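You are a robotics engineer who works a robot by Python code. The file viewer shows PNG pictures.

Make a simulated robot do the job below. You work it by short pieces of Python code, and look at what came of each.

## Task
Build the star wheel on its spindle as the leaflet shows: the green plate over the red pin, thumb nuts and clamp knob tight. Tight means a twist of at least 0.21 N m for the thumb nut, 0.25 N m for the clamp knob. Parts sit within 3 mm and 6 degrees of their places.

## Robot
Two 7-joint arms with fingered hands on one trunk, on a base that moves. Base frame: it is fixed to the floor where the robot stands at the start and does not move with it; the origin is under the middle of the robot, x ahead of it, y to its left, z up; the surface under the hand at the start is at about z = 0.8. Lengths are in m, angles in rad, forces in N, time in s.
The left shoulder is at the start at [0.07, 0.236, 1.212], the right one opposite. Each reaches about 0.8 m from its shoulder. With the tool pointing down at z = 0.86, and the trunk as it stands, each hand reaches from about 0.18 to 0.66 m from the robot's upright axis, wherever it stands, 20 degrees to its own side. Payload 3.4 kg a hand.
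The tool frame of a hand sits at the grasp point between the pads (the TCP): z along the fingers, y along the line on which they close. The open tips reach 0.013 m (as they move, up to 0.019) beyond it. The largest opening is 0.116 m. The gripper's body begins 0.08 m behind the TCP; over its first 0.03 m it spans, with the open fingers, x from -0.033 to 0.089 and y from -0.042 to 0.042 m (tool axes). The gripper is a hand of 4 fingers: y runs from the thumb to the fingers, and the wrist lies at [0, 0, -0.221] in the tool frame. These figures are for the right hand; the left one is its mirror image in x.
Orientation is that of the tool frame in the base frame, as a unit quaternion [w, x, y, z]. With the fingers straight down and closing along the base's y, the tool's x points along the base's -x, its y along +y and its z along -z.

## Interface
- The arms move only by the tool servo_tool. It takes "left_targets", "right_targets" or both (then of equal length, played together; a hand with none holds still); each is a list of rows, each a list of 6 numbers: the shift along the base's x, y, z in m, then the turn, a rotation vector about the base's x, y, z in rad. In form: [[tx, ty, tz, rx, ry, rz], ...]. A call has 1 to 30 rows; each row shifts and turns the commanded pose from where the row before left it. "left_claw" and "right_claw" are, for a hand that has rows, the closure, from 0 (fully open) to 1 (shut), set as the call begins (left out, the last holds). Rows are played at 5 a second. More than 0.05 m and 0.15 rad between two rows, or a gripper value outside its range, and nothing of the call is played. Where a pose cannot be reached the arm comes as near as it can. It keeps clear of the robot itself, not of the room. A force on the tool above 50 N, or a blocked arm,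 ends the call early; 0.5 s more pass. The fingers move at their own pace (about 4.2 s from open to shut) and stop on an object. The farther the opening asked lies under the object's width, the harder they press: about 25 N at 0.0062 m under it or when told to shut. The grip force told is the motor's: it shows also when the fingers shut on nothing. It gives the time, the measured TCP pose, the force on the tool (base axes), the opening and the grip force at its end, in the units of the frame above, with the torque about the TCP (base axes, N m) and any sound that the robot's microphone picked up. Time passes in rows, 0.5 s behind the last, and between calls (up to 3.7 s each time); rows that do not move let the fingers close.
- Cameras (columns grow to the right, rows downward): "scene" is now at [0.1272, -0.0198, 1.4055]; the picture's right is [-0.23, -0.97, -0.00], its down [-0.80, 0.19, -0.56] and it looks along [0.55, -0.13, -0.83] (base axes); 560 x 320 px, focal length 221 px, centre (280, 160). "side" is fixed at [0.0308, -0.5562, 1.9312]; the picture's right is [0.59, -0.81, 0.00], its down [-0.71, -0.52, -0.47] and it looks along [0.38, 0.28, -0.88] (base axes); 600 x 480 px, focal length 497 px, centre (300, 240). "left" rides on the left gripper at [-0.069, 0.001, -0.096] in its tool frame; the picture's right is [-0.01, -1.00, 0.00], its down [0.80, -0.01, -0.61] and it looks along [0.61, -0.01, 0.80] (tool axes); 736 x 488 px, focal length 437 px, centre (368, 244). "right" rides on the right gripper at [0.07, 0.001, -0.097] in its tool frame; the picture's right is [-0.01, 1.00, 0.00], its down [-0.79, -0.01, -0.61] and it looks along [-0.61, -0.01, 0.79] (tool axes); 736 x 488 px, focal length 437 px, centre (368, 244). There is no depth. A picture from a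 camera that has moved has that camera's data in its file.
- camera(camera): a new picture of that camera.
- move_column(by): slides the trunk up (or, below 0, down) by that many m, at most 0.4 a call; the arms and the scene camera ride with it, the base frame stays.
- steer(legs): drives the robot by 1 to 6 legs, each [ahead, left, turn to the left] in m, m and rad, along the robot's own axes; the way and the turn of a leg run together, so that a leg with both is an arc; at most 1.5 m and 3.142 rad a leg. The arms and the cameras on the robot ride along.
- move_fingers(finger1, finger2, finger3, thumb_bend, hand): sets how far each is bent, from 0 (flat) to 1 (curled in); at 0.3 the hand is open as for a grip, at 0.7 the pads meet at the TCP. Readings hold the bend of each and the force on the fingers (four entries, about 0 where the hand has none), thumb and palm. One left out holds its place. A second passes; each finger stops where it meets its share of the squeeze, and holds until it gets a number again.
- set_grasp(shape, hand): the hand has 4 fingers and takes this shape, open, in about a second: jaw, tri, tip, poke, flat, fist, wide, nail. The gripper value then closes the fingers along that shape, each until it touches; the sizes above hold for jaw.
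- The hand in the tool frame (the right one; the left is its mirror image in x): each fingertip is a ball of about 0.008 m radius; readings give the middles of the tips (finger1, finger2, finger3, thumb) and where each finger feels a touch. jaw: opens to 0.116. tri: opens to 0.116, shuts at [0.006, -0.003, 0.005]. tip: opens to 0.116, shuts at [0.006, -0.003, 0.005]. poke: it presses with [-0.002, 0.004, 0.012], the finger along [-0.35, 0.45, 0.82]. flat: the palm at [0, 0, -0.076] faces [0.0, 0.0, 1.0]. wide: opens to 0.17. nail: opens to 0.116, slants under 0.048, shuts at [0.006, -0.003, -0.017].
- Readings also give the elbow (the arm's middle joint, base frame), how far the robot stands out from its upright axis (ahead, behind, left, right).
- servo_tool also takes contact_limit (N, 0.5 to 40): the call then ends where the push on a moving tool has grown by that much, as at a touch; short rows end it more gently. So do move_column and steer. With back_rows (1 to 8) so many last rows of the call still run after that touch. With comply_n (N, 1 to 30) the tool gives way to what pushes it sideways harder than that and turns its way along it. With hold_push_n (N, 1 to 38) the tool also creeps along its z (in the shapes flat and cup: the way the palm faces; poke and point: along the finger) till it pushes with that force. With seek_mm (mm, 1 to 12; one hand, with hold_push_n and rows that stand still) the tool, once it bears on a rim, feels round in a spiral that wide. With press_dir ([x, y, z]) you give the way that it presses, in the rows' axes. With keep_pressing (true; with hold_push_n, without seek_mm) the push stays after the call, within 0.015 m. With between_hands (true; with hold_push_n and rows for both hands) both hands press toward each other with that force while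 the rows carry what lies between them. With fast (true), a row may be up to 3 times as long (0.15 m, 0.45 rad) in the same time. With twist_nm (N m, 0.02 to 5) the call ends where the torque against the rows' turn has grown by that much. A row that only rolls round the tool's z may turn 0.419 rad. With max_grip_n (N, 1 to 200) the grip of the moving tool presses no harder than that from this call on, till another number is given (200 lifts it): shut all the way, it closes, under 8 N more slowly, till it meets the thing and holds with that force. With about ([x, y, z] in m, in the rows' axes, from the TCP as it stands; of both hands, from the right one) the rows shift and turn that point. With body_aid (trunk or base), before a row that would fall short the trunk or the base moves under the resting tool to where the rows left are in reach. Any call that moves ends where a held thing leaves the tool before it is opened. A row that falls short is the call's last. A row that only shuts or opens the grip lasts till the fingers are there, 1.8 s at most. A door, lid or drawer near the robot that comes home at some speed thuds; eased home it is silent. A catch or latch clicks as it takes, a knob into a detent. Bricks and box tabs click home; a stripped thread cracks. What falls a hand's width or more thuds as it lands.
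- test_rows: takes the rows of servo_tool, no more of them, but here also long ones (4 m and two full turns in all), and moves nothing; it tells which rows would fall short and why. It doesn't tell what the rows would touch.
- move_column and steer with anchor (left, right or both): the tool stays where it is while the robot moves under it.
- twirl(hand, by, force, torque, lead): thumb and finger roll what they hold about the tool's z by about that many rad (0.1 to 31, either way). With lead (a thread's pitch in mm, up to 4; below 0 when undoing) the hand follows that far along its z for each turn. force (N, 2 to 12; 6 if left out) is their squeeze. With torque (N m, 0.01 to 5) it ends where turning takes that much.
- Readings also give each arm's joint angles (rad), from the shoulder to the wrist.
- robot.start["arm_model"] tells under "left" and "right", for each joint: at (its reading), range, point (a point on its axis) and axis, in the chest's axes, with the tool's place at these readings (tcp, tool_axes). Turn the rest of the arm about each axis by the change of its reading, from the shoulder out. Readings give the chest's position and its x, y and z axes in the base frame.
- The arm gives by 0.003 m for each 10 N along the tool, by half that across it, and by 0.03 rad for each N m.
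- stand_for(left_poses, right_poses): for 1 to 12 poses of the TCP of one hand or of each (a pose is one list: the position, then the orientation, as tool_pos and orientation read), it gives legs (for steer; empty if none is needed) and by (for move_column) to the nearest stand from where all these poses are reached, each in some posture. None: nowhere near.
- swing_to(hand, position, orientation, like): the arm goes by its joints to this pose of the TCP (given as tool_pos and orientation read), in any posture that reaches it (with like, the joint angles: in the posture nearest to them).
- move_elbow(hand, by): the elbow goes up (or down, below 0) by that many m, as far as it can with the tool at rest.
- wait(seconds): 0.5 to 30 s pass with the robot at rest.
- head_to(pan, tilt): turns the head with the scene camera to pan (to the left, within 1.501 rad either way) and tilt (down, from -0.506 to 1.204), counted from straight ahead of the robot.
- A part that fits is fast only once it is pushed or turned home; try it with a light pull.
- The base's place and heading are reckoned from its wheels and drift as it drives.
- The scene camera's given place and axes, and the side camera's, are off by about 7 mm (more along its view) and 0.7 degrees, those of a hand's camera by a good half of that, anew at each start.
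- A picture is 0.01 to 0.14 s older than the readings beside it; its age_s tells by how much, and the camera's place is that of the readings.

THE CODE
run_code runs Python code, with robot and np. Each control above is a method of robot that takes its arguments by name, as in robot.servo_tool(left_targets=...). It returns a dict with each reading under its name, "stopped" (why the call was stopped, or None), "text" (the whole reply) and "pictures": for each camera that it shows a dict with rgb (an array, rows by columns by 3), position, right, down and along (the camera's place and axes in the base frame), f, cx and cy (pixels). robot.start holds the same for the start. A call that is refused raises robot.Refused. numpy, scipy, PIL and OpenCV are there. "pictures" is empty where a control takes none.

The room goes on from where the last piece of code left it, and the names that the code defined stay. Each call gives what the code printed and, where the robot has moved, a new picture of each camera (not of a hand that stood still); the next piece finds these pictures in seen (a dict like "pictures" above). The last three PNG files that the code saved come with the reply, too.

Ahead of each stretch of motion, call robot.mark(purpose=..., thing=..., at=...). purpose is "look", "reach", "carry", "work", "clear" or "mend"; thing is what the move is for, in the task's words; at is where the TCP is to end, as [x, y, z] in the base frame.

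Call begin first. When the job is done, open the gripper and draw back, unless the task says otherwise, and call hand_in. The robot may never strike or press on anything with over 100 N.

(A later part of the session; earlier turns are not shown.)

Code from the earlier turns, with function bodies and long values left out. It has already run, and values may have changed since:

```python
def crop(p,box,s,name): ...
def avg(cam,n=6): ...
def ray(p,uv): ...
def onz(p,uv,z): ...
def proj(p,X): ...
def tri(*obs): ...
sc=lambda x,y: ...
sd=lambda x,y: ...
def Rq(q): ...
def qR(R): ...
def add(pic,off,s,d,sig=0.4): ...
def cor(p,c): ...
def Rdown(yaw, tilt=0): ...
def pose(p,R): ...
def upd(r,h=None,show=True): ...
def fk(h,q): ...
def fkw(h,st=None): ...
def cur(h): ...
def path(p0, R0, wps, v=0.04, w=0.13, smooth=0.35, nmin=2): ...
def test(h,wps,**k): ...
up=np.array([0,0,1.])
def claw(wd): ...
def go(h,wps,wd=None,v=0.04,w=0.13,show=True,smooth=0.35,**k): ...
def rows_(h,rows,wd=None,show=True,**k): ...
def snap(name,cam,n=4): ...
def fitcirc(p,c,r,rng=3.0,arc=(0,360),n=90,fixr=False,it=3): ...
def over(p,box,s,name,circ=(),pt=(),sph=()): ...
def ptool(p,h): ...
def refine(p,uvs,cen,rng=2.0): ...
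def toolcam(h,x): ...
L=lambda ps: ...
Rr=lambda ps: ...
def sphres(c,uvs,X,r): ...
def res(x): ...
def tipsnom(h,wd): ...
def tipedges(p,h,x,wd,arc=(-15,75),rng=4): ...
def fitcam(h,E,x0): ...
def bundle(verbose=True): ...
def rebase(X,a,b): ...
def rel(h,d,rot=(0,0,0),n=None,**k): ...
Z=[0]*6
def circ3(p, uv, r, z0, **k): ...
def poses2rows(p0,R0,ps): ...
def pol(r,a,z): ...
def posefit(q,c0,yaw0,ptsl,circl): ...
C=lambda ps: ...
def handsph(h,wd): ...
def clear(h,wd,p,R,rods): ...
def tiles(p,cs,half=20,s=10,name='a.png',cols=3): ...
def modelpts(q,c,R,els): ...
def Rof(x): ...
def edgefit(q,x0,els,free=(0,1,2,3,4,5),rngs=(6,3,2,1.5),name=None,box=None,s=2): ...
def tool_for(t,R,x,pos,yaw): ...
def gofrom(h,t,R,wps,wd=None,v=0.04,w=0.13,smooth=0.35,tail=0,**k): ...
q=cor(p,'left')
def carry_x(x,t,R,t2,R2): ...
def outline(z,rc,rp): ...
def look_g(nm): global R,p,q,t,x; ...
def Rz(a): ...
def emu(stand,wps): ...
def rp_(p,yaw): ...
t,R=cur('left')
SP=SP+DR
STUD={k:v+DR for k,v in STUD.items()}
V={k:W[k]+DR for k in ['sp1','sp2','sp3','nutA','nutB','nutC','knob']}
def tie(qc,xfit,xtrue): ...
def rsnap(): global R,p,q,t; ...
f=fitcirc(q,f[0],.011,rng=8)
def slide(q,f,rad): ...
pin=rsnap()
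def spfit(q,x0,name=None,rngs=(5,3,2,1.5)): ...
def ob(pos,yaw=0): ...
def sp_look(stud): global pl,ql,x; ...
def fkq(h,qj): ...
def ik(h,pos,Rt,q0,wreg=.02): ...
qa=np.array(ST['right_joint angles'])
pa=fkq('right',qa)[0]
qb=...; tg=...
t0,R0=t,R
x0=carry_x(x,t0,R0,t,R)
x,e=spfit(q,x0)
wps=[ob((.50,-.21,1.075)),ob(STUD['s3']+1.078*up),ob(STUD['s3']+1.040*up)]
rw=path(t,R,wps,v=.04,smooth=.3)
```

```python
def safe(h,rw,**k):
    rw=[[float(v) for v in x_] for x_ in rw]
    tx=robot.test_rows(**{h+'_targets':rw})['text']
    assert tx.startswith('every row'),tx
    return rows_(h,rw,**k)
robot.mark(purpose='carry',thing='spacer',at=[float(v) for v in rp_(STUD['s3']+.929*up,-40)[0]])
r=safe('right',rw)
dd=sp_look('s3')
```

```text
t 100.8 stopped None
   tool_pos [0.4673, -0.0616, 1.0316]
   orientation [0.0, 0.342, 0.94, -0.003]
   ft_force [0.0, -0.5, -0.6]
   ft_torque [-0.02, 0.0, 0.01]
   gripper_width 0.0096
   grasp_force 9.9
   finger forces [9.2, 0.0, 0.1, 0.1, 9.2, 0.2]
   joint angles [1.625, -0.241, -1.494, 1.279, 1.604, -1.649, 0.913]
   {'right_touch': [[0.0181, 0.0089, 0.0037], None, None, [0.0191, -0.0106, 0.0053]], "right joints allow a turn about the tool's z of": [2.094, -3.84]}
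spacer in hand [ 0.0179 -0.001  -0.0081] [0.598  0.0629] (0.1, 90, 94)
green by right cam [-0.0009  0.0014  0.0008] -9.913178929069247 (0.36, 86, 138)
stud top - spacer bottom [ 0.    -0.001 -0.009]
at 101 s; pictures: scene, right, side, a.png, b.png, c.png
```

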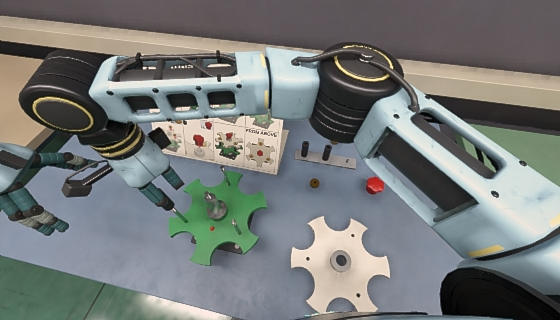

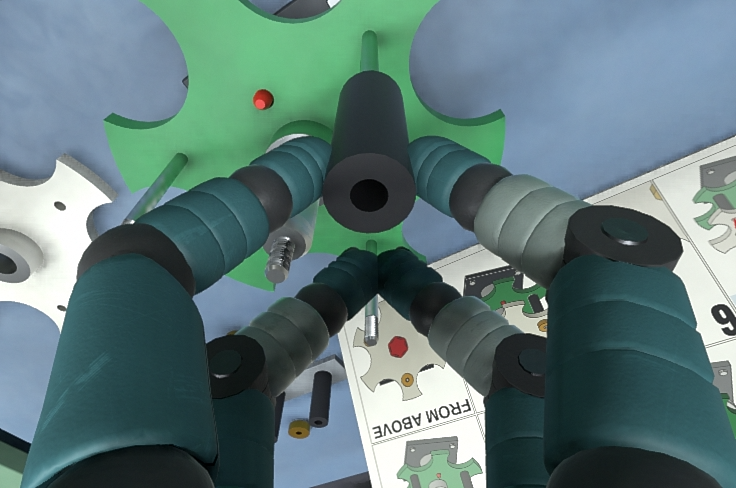

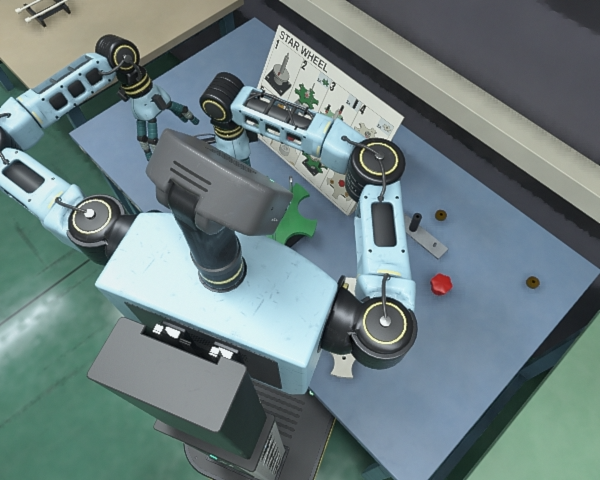

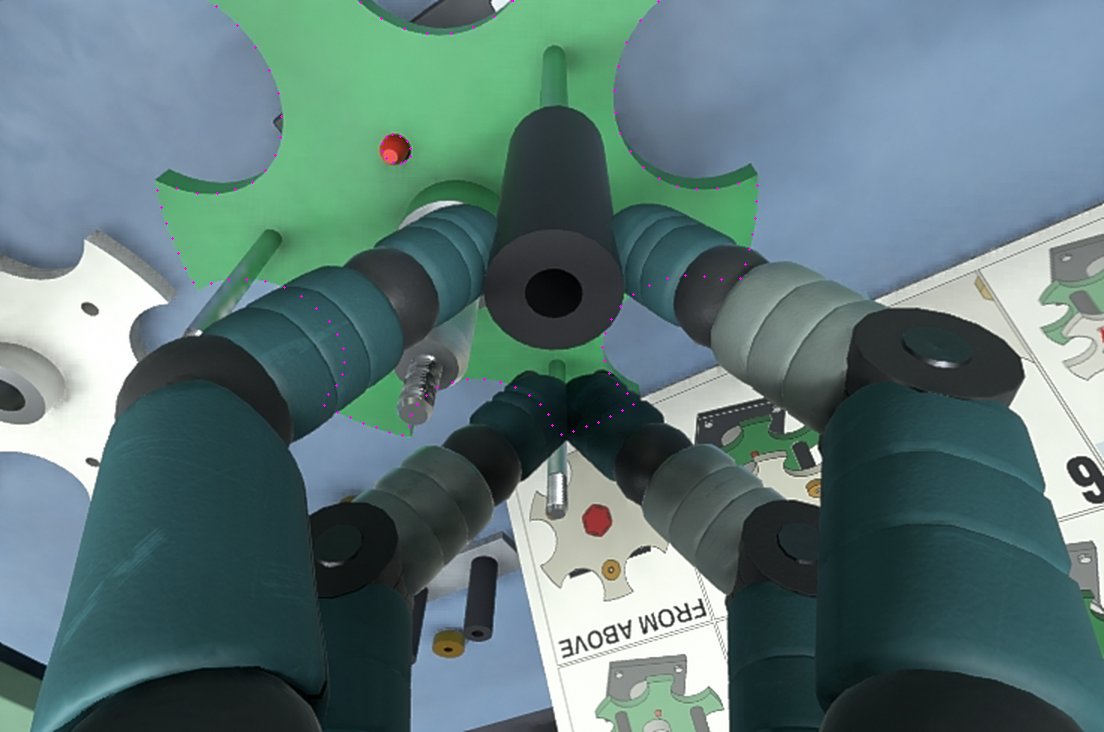

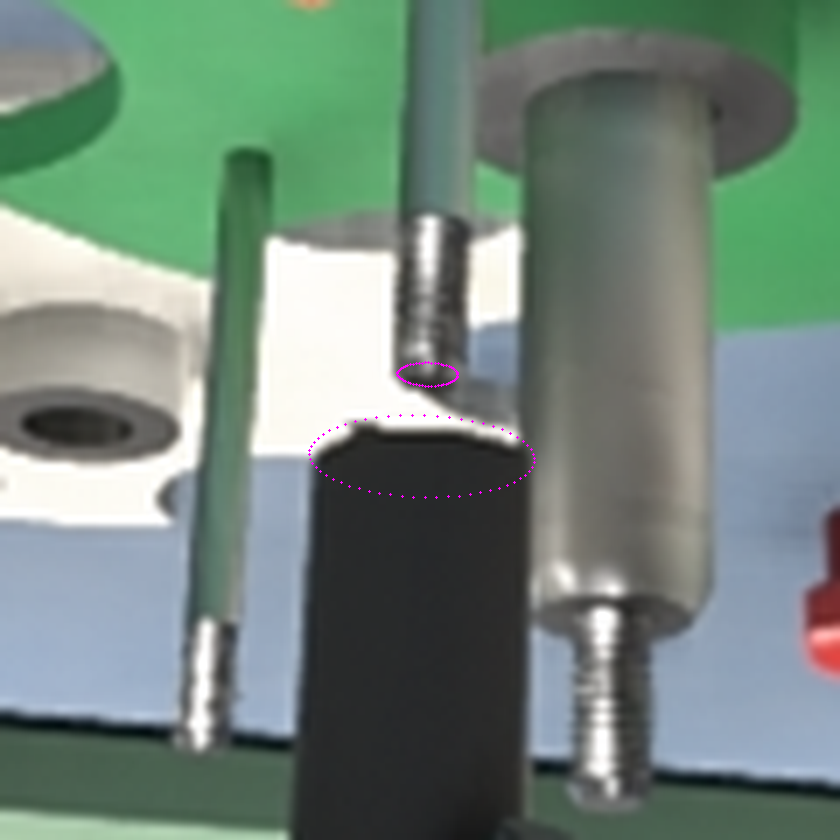

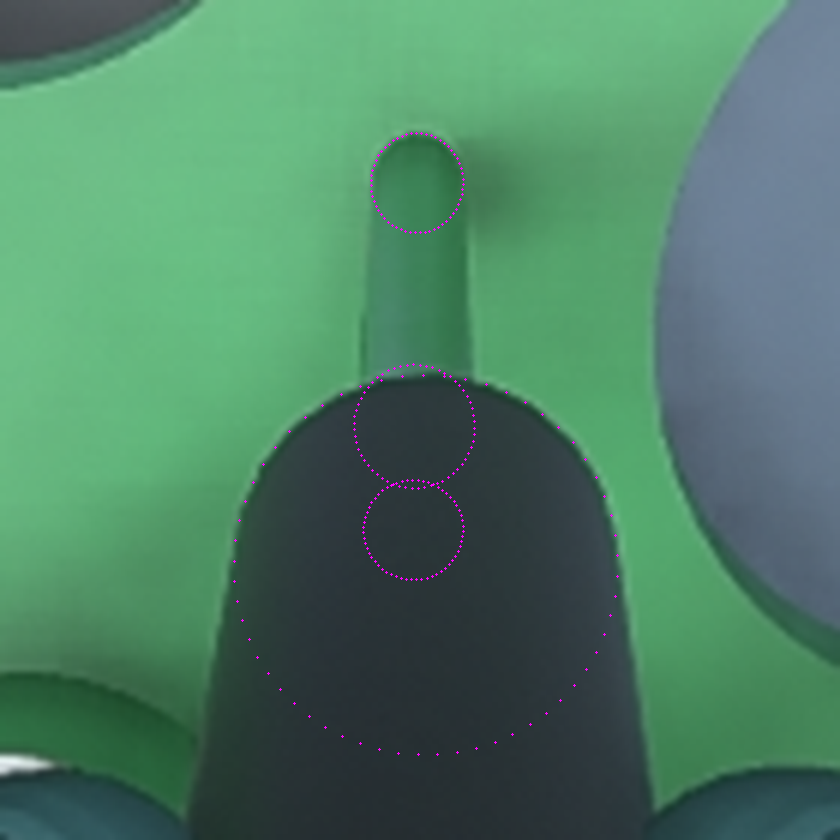

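```python
def sp_down(dd):
    bot=x[:3]+Rof(x)@[0,0,-.06];rv=-np.r_[x[3:5],0];sh=np.r_[dd[:2],0]-np.cross(rv,bot-t)
    tot=-dd[2]+.088+.003
    rw=[np.r_[sh-.003*up,rv]]+[[0,0,-.004,0,0,0]]*4+[[0,0,-(tot-.019-.009)/5,0,0,0]]*5+[[0,0,-.003,0,0,0]]*3
    return safe('right',rw,contact_limit=4)
r=sp_down(np.array([.0003,-.0012,-.0100]))
t0,R0=t,R;rsnap();x0=carry_x(x,t0,R0,t,R);x0[5]=0
x,e=spfit(q,x0);print('spacer',x[:3],R.T@(x[:3]-t),np.degrees(x[3:5]),e)
crop(avg('left',3),(220,150,520,450),3,'a.png')
```

```text
t 103.1 stopped stopped in row 7 (right hand): the force on the tool changed by as much as was asked; the commanded pose now lies on the row's line, as far along as the tool got
   tool_pos [0.4678, -0.0622, 1.0041]
   orientation [0.002, 0.342, 0.94, -0.008]
   ft_force [0.7, -0.5, -0.4]
   ft_torque [-0.03, 0.01, 0.01]
   gripper_width 0.0096
   grasp_force 9.5
   finger forces [9.1, 0.0, 0.0, 0.0, 9.3, 0.0]
   joint angles [1.578, -0.244, -1.532, 1.272, 1.569, -1.62, 0.908]
   {'right_touch': [[0.0186, 0.0098, 0.0037], None, None, [0.019, -0.0107, 0.0046]], "right joints allow a turn about the tool's z of": [2.094, -3.84], 'stopped in row 7 (right hand)': "the force on the tool changed by as much as was asked; the commanded pose now lies on the row's line, as far along as the tool got"}
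spacer [ 0.4544 -0.05    1.0142] [ 0.0179 -0.001  -0.0082] [0.0215 0.3736] (0.1, 91, 94)
at 103 s; pictures: scene, right, side, a.png
```

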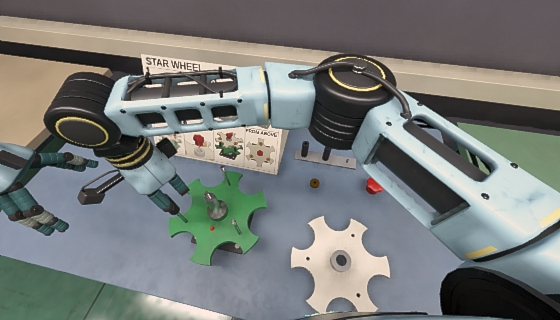

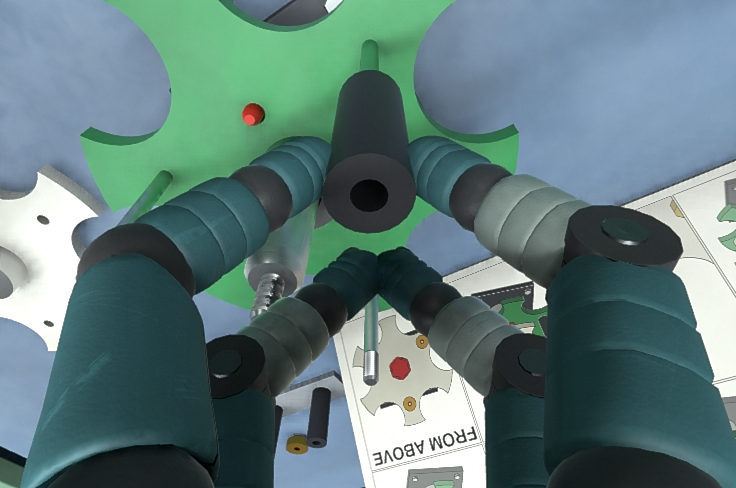

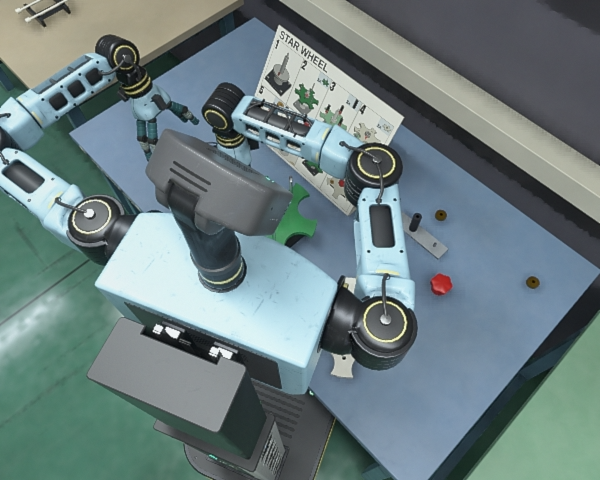

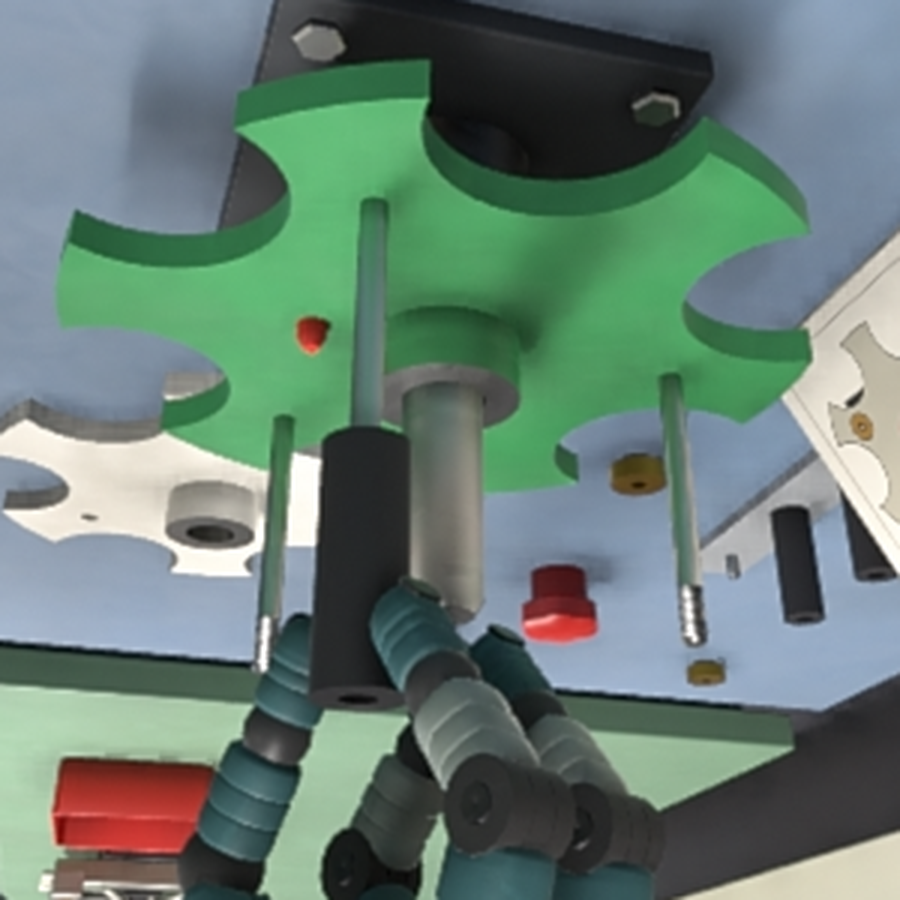

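```python
dd=sp_look('s3')
```

```text
spacer in hand [ 0.0179 -0.001  -0.0082] [0.0158 0.3606] (0.1, 92, 94)
green by right cam [-0.001   0.0009  0.0019] -10.011771263425194 (0.31, 82, 138)
stud top - spacer bottom [-0.0007 -0.0006  0.0177]
at 103 s; pictures: a.png, b.png, c.png
```

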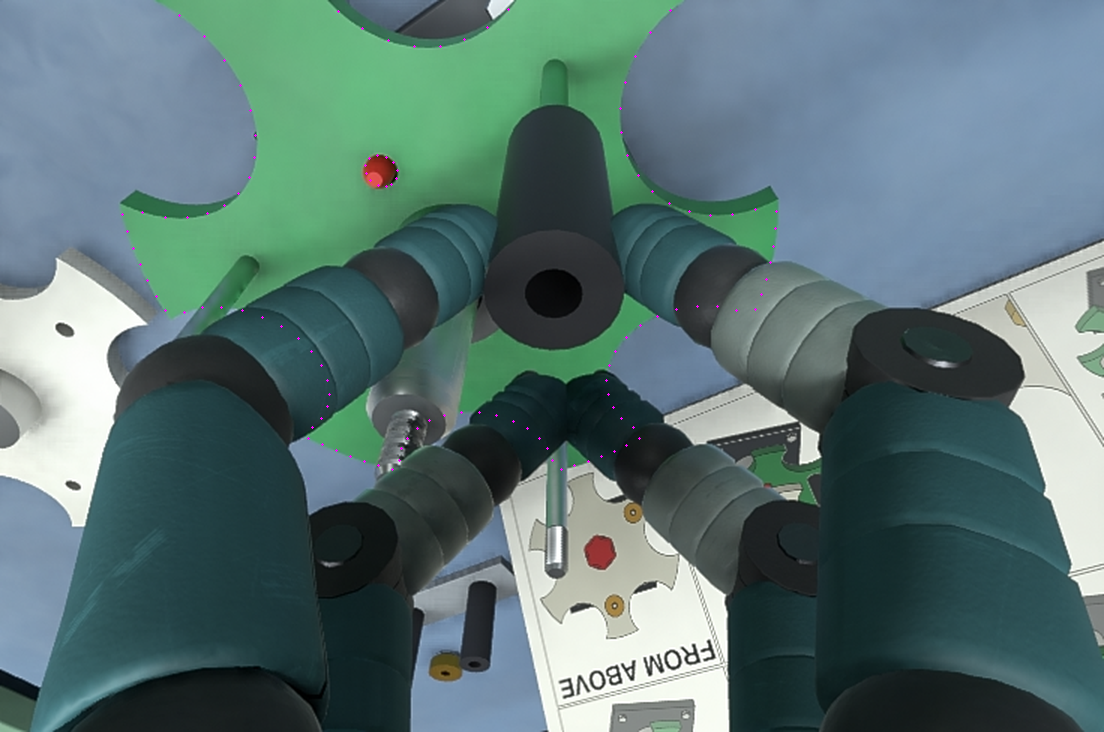

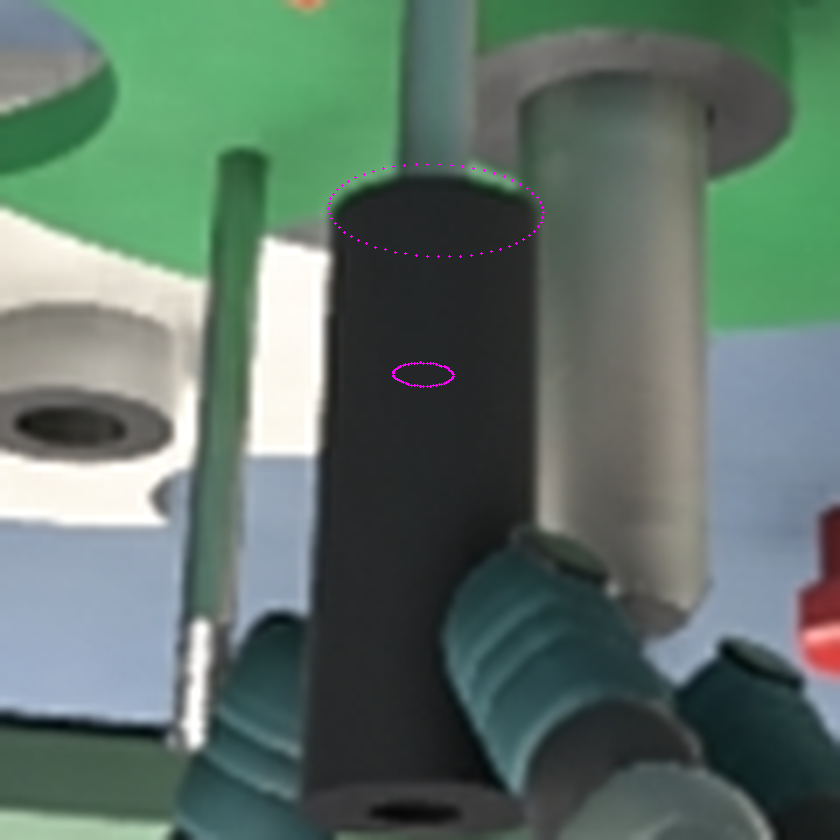

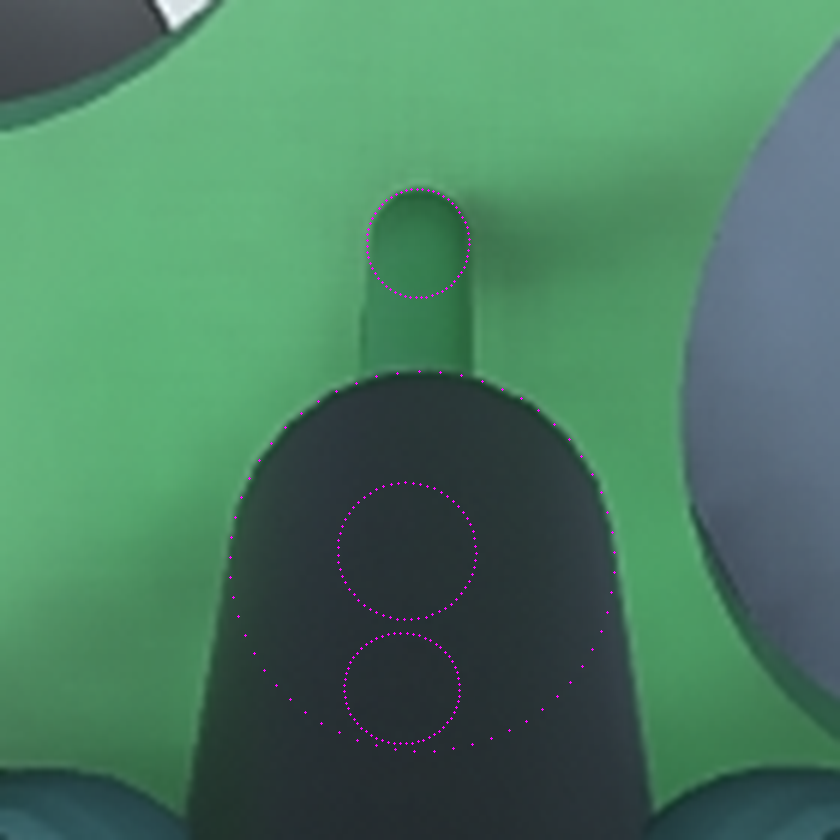

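```python
rodsW=[(STUD[k]+.970*up,.004) for k in STUD]+[(SP+.902*up,.024),(SP+.97*up,.0125),(SP+.994*up,.005)]
print(clear('right',.032,*rp_(STUD['s3']+.929*up,-40),rodsW))
rw=[[-.0006,-.0005,0,0,-.005,0]]+[[0,0,-.004,0,0,0]]+[[0,0,-.015,0,0,0]]*4+[[0,0,-.003,0,0,0]]*4
rw[0][0]-=.00026
r=safe('right',rw,contact_limit=6)
t0,R0=t,R;rsnap();x0=carry_x(x,t0,R0,t,R);x0[5]=0
x,e=spfit(q,x0);print('spacer',x[:3],R.T@(x[:3]-t),np.degrees(x[3:5]),e)
crop(avg('left',3),(220,150,520,450),3,'a.png')
```

```text
[0.087  0.0593 0.012  0.0206 0.006  0.0123]
t 107.6 stopped stopped in row 10 (right hand): the force on the tool changed by as much as was asked; the commanded pose now lies on the row's line, as far along as the tool got
   tool_pos [0.4688, -0.0616, 0.9345]
   orientation [0.005, 0.342, 0.94, -0.007]
   ft_force [-0.2, 0.2, 1.0]
   ft_torque [-0.02, 0.01, -0.02]
   gripper_width 0.0096
   grasp_force 10.1
   finger forces [9.9, 0.1, 0.0, 0.0, 10.0, 0.1]
   joint angles [1.45, -0.253, -1.639, 1.255, 1.468, -1.513, 0.904]
   {'right_touch': [[0.0179, 0.0087, 0.0035], None, None, [0.0182, -0.0106, 0.0049]], "right joints allow a turn about the tool's z of": [2.094, -3.84], 'stopped in row 10 (right hand)': "the force on the tool changed by as much as was asked; the commanded pose now lies on the row's line, as far along as the tool got"}
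spacer [ 0.4521 -0.05    0.9434] [ 0.0179 -0.001  -0.0085] [-0.4058 -0.396 ] (0.13, 86, 94)
at 108 s; pictures: scene, right, side, a.png
```

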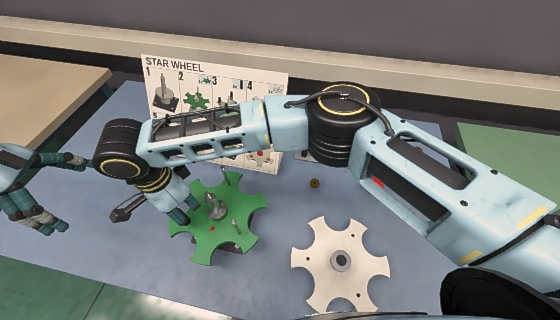

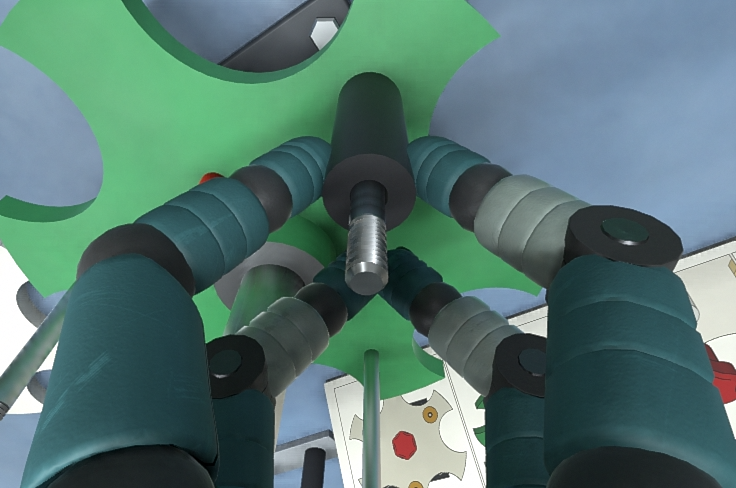

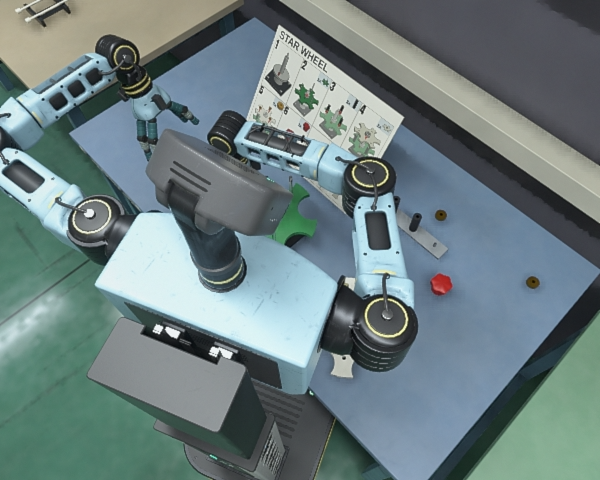

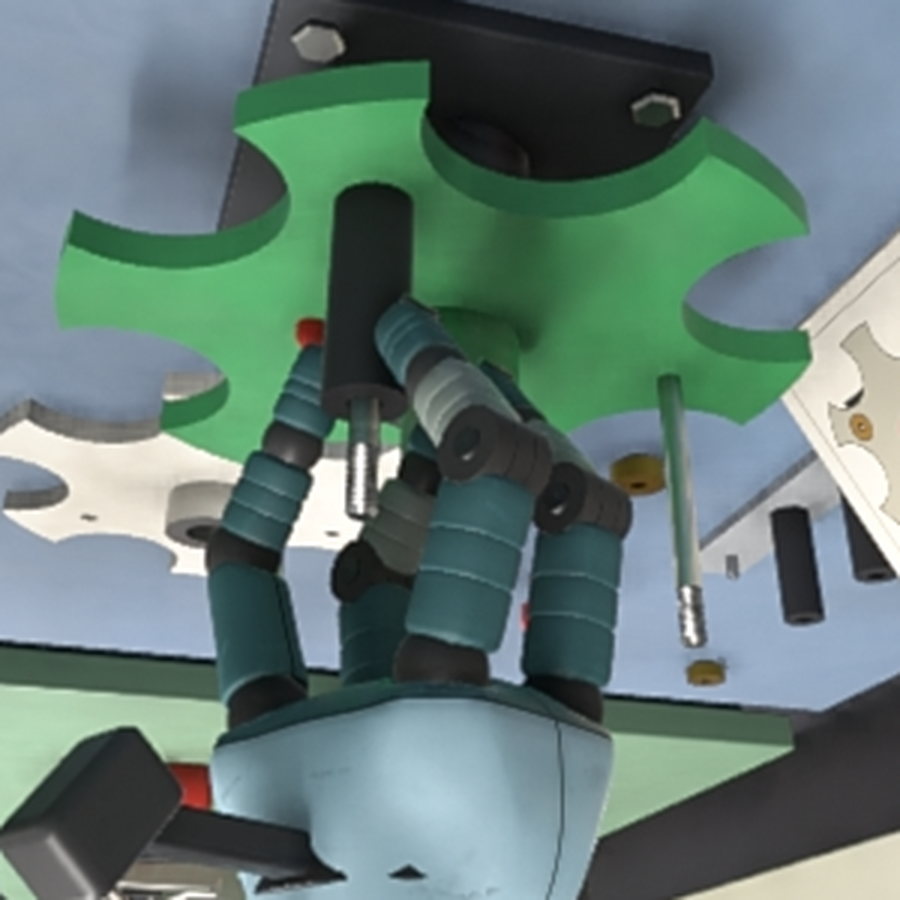

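```python
def to_spacer(k,yaw,via):
    global f,pin
    robot.mark(purpose='clear',thing='spacer',at=[float(v) for v in t+.09*up])
    rows_('right',[Z]*4,wd=0.034,show=False)
    robot.mark(purpose='reach',thing='spacer',at=[float(v) for v in rp_(V[k]-.013*up,yaw)[0]])
    rsnap()
    rw=path(t,R,[(t+.10*up,R)]+via+[rp_(V[k]+[-.012,.004,.06],yaw),rp_(V[k]+.018*up,yaw)],v=.042,smooth=.3)
    safe('right',rw)
    pin=rsnap();f=fitcirc(q,V[k],.011,rng=9);print(f,pin,R.T@(slide(q,f,.01097)-pin))
for k in['sp1','sp2']: V[k]=V[k]+[-.0015,.0005,0]
to_spacer('sp2',-10,[rp_((.53,-.20,1.025),-30)])
```

```text
t 113.5 stopped None
   tool_pos [0.7216, -0.4233, 0.8918]
   orientation [0.002, 0.089, 0.996, 0.0]
   ft_force [0.3, -0.1, 0.5]
   ft_torque [0.04, 0.0, 0.0]
   gripper_width 0.0334
   grasp_force 0.0
   finger forces [0.1, 0.0, 0.0, 0.0, 0.1, 0.0]
   joint angles [1.36, 0.827, -1.574, 1.489, 1.436, -1.398, -0.459]
   {"right joints allow a turn about the tool's z of": [3.491, -2.443]}
(array([ 0.7025, -0.4166,  0.8691]), 0.01085, 3e-05) [ 0.7036 -0.4177  0.8869] [0.0008 0.001  0.019 ]
at 114 s; pictures: scene, right, side
```

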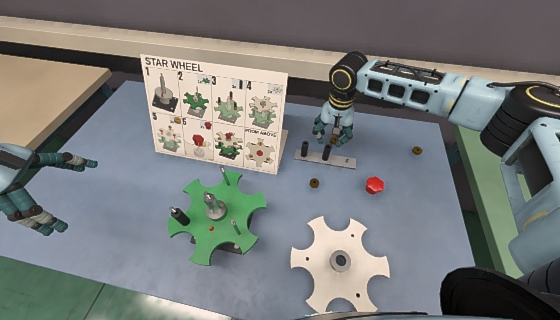

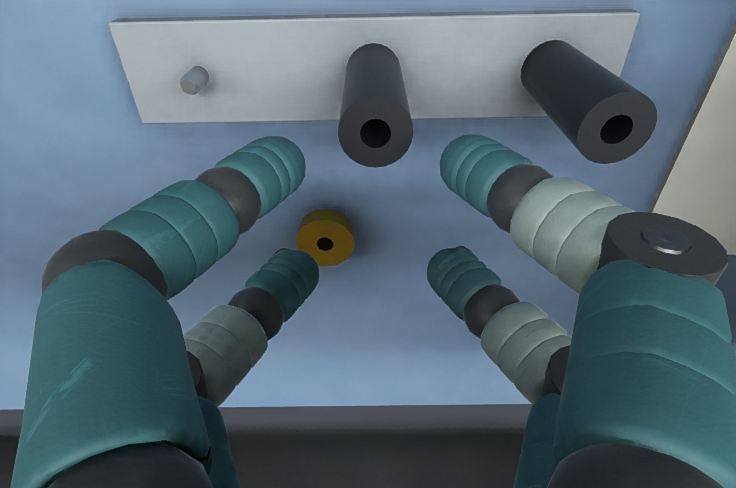

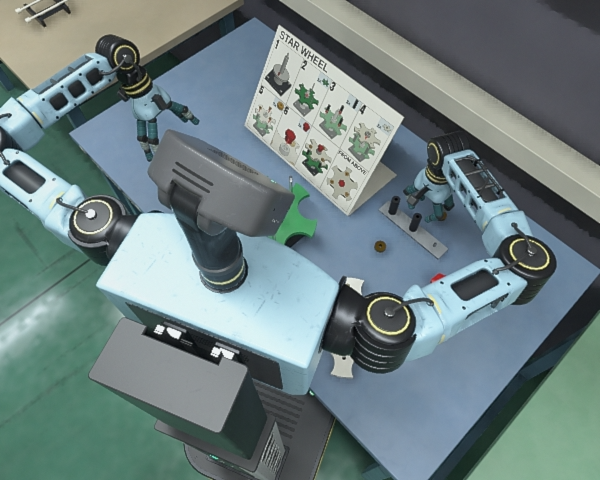

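```python
f1=fitcirc(q,V['sp1'],.011,rng=8);print('sp1',f1,'nutB',fitcirc(q,V['nutB'],.004,rng=5))
def pick_spacer():
    global pin,f,x
    d=slide(q,f,.01097)-.013*up-pin
    rows_('right',[np.r_[d[:2]*.6,d[2]*.3,0,0,0],np.r_[d[:2]*.4,d[2]*.45,0,0,0],np.r_[0,0,d[2]*.25,0,0,0]],show=False)
    pin=rsnap();f=fitcirc(q,f[0],.011,rng=9);d=slide(q,f,.01097)-pin;print(f,R.T@d)
    assert np.linalg.norm(d[:2])<.004 and f[2]<.0002
    r=rows_('right',[np.r_[d[:2]*.7,0,0,0,0]]+[Z]*5,wd=0.0,max_grip_n=10)
    pin=rsnap();x,e=spfit(q,np.r_[pin+.013*up,0,0,0]);print(x[:3],np.degrees(x[3:]),e,R.T@(x[:3]-t))
    assert r['right_grasp_force']>7 and e[0]<.3
pick_spacer()
robot.mark(purpose='carry',thing='spacer',at=[float(v) for v in rp_(STUD['s1']+.929*up,-10)[0]])
wps=[(t+.085*up,R),ob(STUD['s1']+[.012,-.035,1.052]),ob(STUD['s1']+1.040*up)]
rw=[[0,0,.004,0,0,0],[0,0,.008,0,0,0]]+path(t+.012*up,R,wps,v=.04,smooth=.3)
r=safe('right',rw)
dd=sp_look('s1')
```

```text
sp1 (array([ 0.7141, -0.3485,  0.8693]), 0.01083, 4e-05) nutB (array([ 0.7786, -0.4552,  0.8156]), 0.00413, 3e-05)
(array([ 0.7029, -0.4172,  0.8691]), 0.01092, 4e-05) [-0.     -0.0016 -0.014 ]
t 116.6 stopped None
   tool_pos [0.7206, -0.4199, 0.8589]
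   orientation [0.002, 0.089, 0.996, 0.0]
   ft_force [-0.3, -0.2, 0.3]
   ft_torque [-0.03, 0.01, 0.03]
   gripper_width 0.0114
   grasp_force 8.0
   finger forces [9.8, 0.0, 0.1, 0.0, 9.7, 0.1]
   joint angles [1.3, 0.799, -1.587, 1.442, 1.403, -1.335, -0.468]
   {'left_mean force': [-0.12, 0.06, -0.15], 'right_mean force': [-0.06, 0.01, 0.06], 'right_touch': [[0.0183, 0.0133, 0.0049], None, None, [0.018, -0.0082, 0.0036]], "right joints allow a turn about the tool's z of": [3.491, -2.443]}
[ 0.7005 -0.4147  0.8742] [-1.6245 -2.4234  0.    ] (0.27, 47, 94) [ 0.0217  0.0013 -0.0127]
t 120.8 stopped None
   tool_pos [0.5792, -0.1449, 1.0237]
   orientation [-0.02, 0.089, 0.996, 0.011]
   ft_force [0.0, 0.2, -0.4]
   ft_torque [0.0, 0.01, 0.02]
   gripper_width 0.01
   grasp_force 4.5
   finger forces [4.5, 0.1, 0.0, 0.1, 4.5, 0.0]
   joint angles [1.56, 0.11, -1.459, 1.372, 1.576, -1.651, 0.134]
   {'right_touch': [[0.0176, 0.0127, 0.0047], None, None, [0.0174, -0.0089, 0.0044]], "right joints allow a turn about the tool's z of": [2.793, -2.967]}
spacer in hand [ 0.018   0.0027 -0.0089] [-0.3007  2.3762] (0.1, 90, 94)
green by right cam [-0.0015 -0.0001  0.0029] -9.857270674454247 (0.36, 34, 138)
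stud top - spacer bottom [-0.0041  0.0007 -0.0028]
at 121 s; pictures: scene, right, side, a.png, b.png, c.png
```

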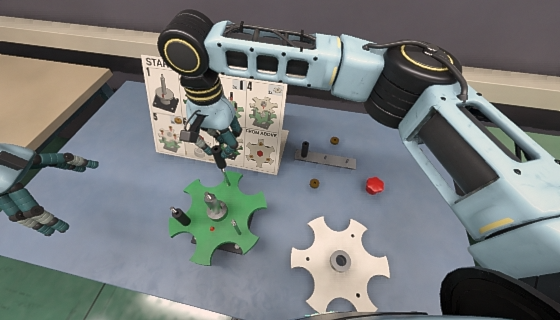

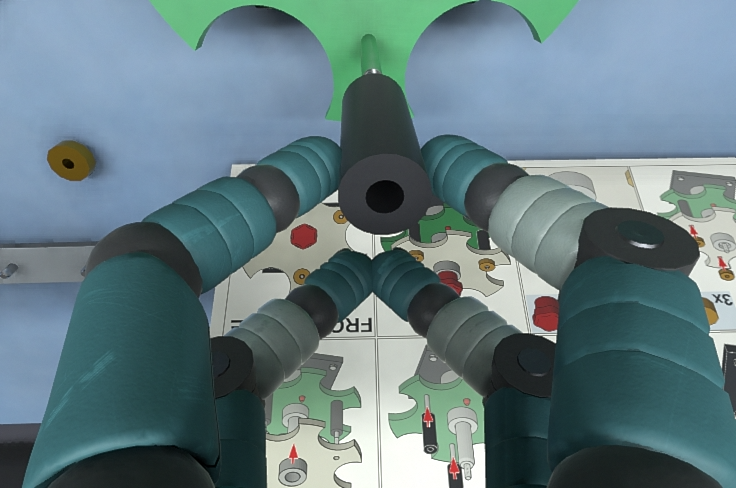

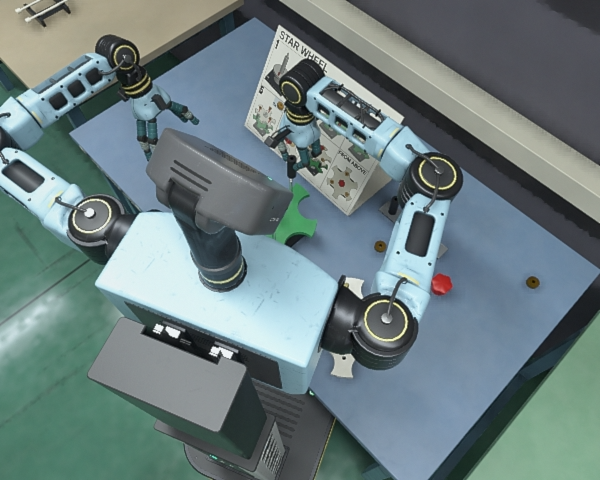

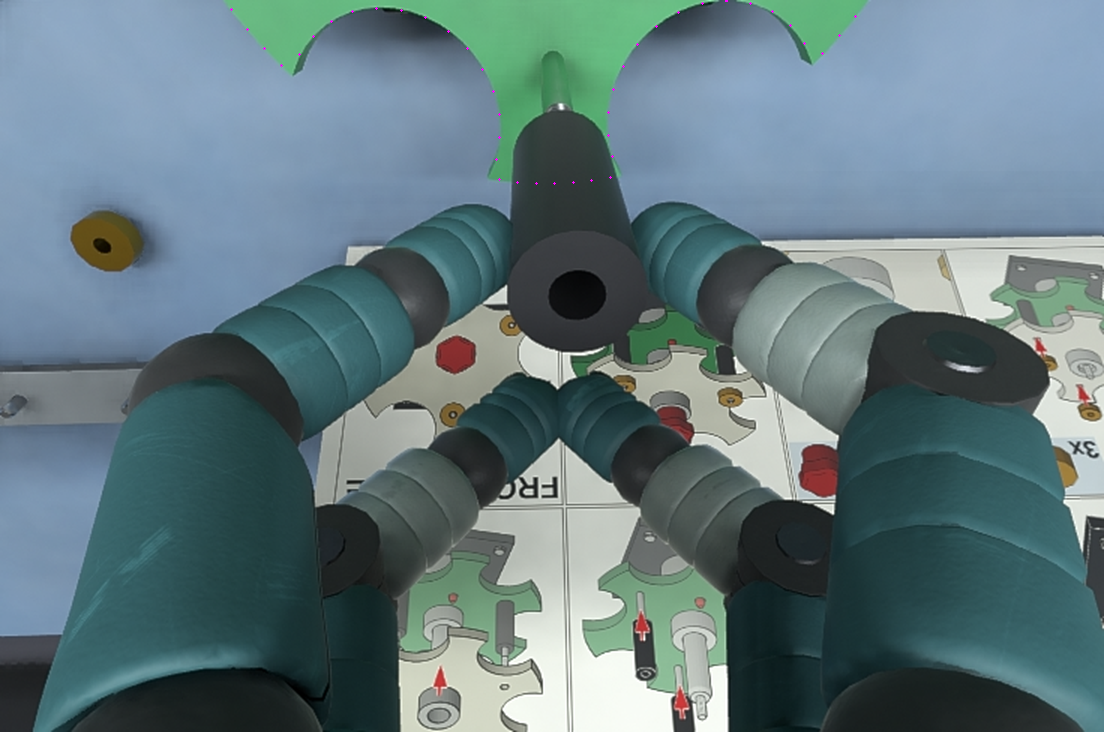

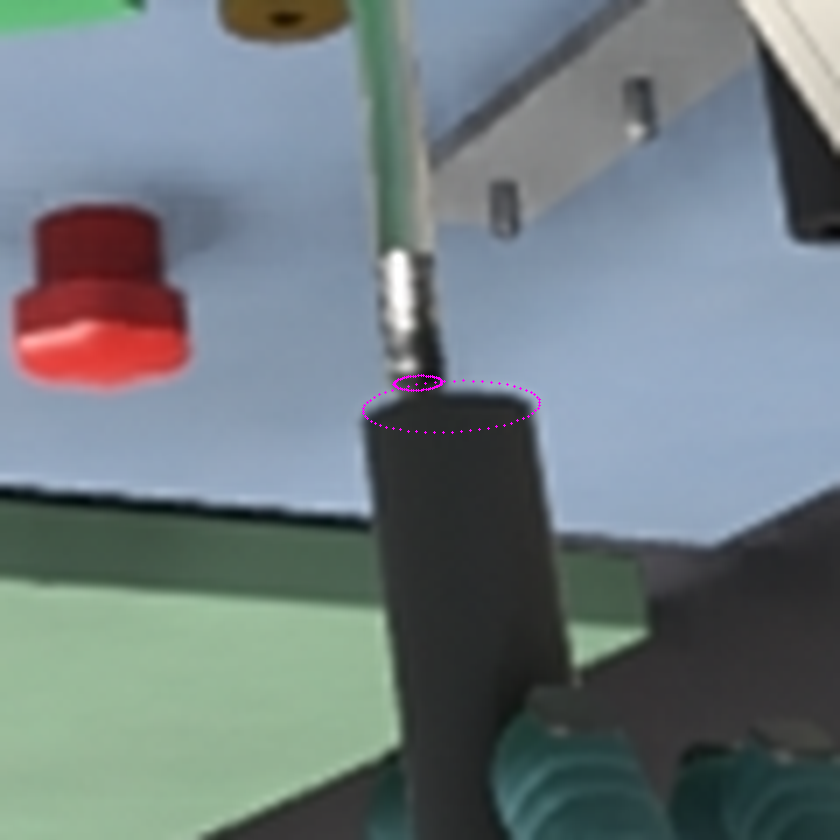

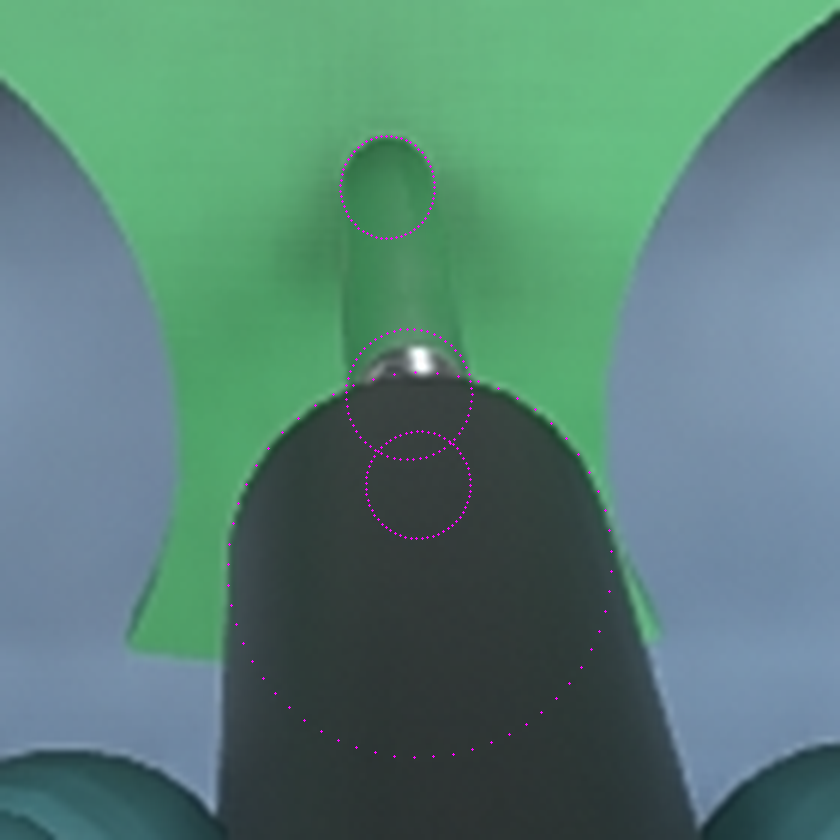

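```python
def sp_align(dd,dz=0):
    bot=x[:3]+Rof(x)@[0,0,-.06];rv=-np.r_[x[3:5],0];sh=np.r_[dd[:2],dz]-np.cross(rv,bot-t)
    return safe('right',[np.r_[sh,rv]/2]*2)
r=sp_align(dd)
dd=sp_look('s1')
```

```text
t 121.6 stopped None
   tool_pos [0.5726, -0.1445, 1.0236]
   orientation [0.001, 0.089, 0.996, 0.017]
   ft_force [0.5, 0.0, -0.1]
   ft_torque [-0.02, -0.04, 0.01]
   gripper_width 0.01
   grasp_force 5.2
   finger forces [4.6, 0.0, 0.0, 0.0, 4.4, 0.0]
   joint angles [1.566, 0.126, -1.466, 1.443, 1.546, -1.635, 0.185]
   {'right_touch': [[0.0182, 0.0124, 0.005], None, None, [0.017, -0.0091, 0.0049]], "right joints allow a turn about the tool's z of": [2.793, -3.142]}
spacer in hand [ 0.018   0.0027 -0.0089] [0.1286 0.0236] (0.1, 91, 94)
green by right cam [-0.0014 -0.0004  0.0012] -9.904541763889439 (0.33, 35, 138)
stud top - spacer bottom [ 0.0006  0.0003 -0.003 ]
at 122 s; pictures: scene, right, side, a.png, b.png, c.png
```

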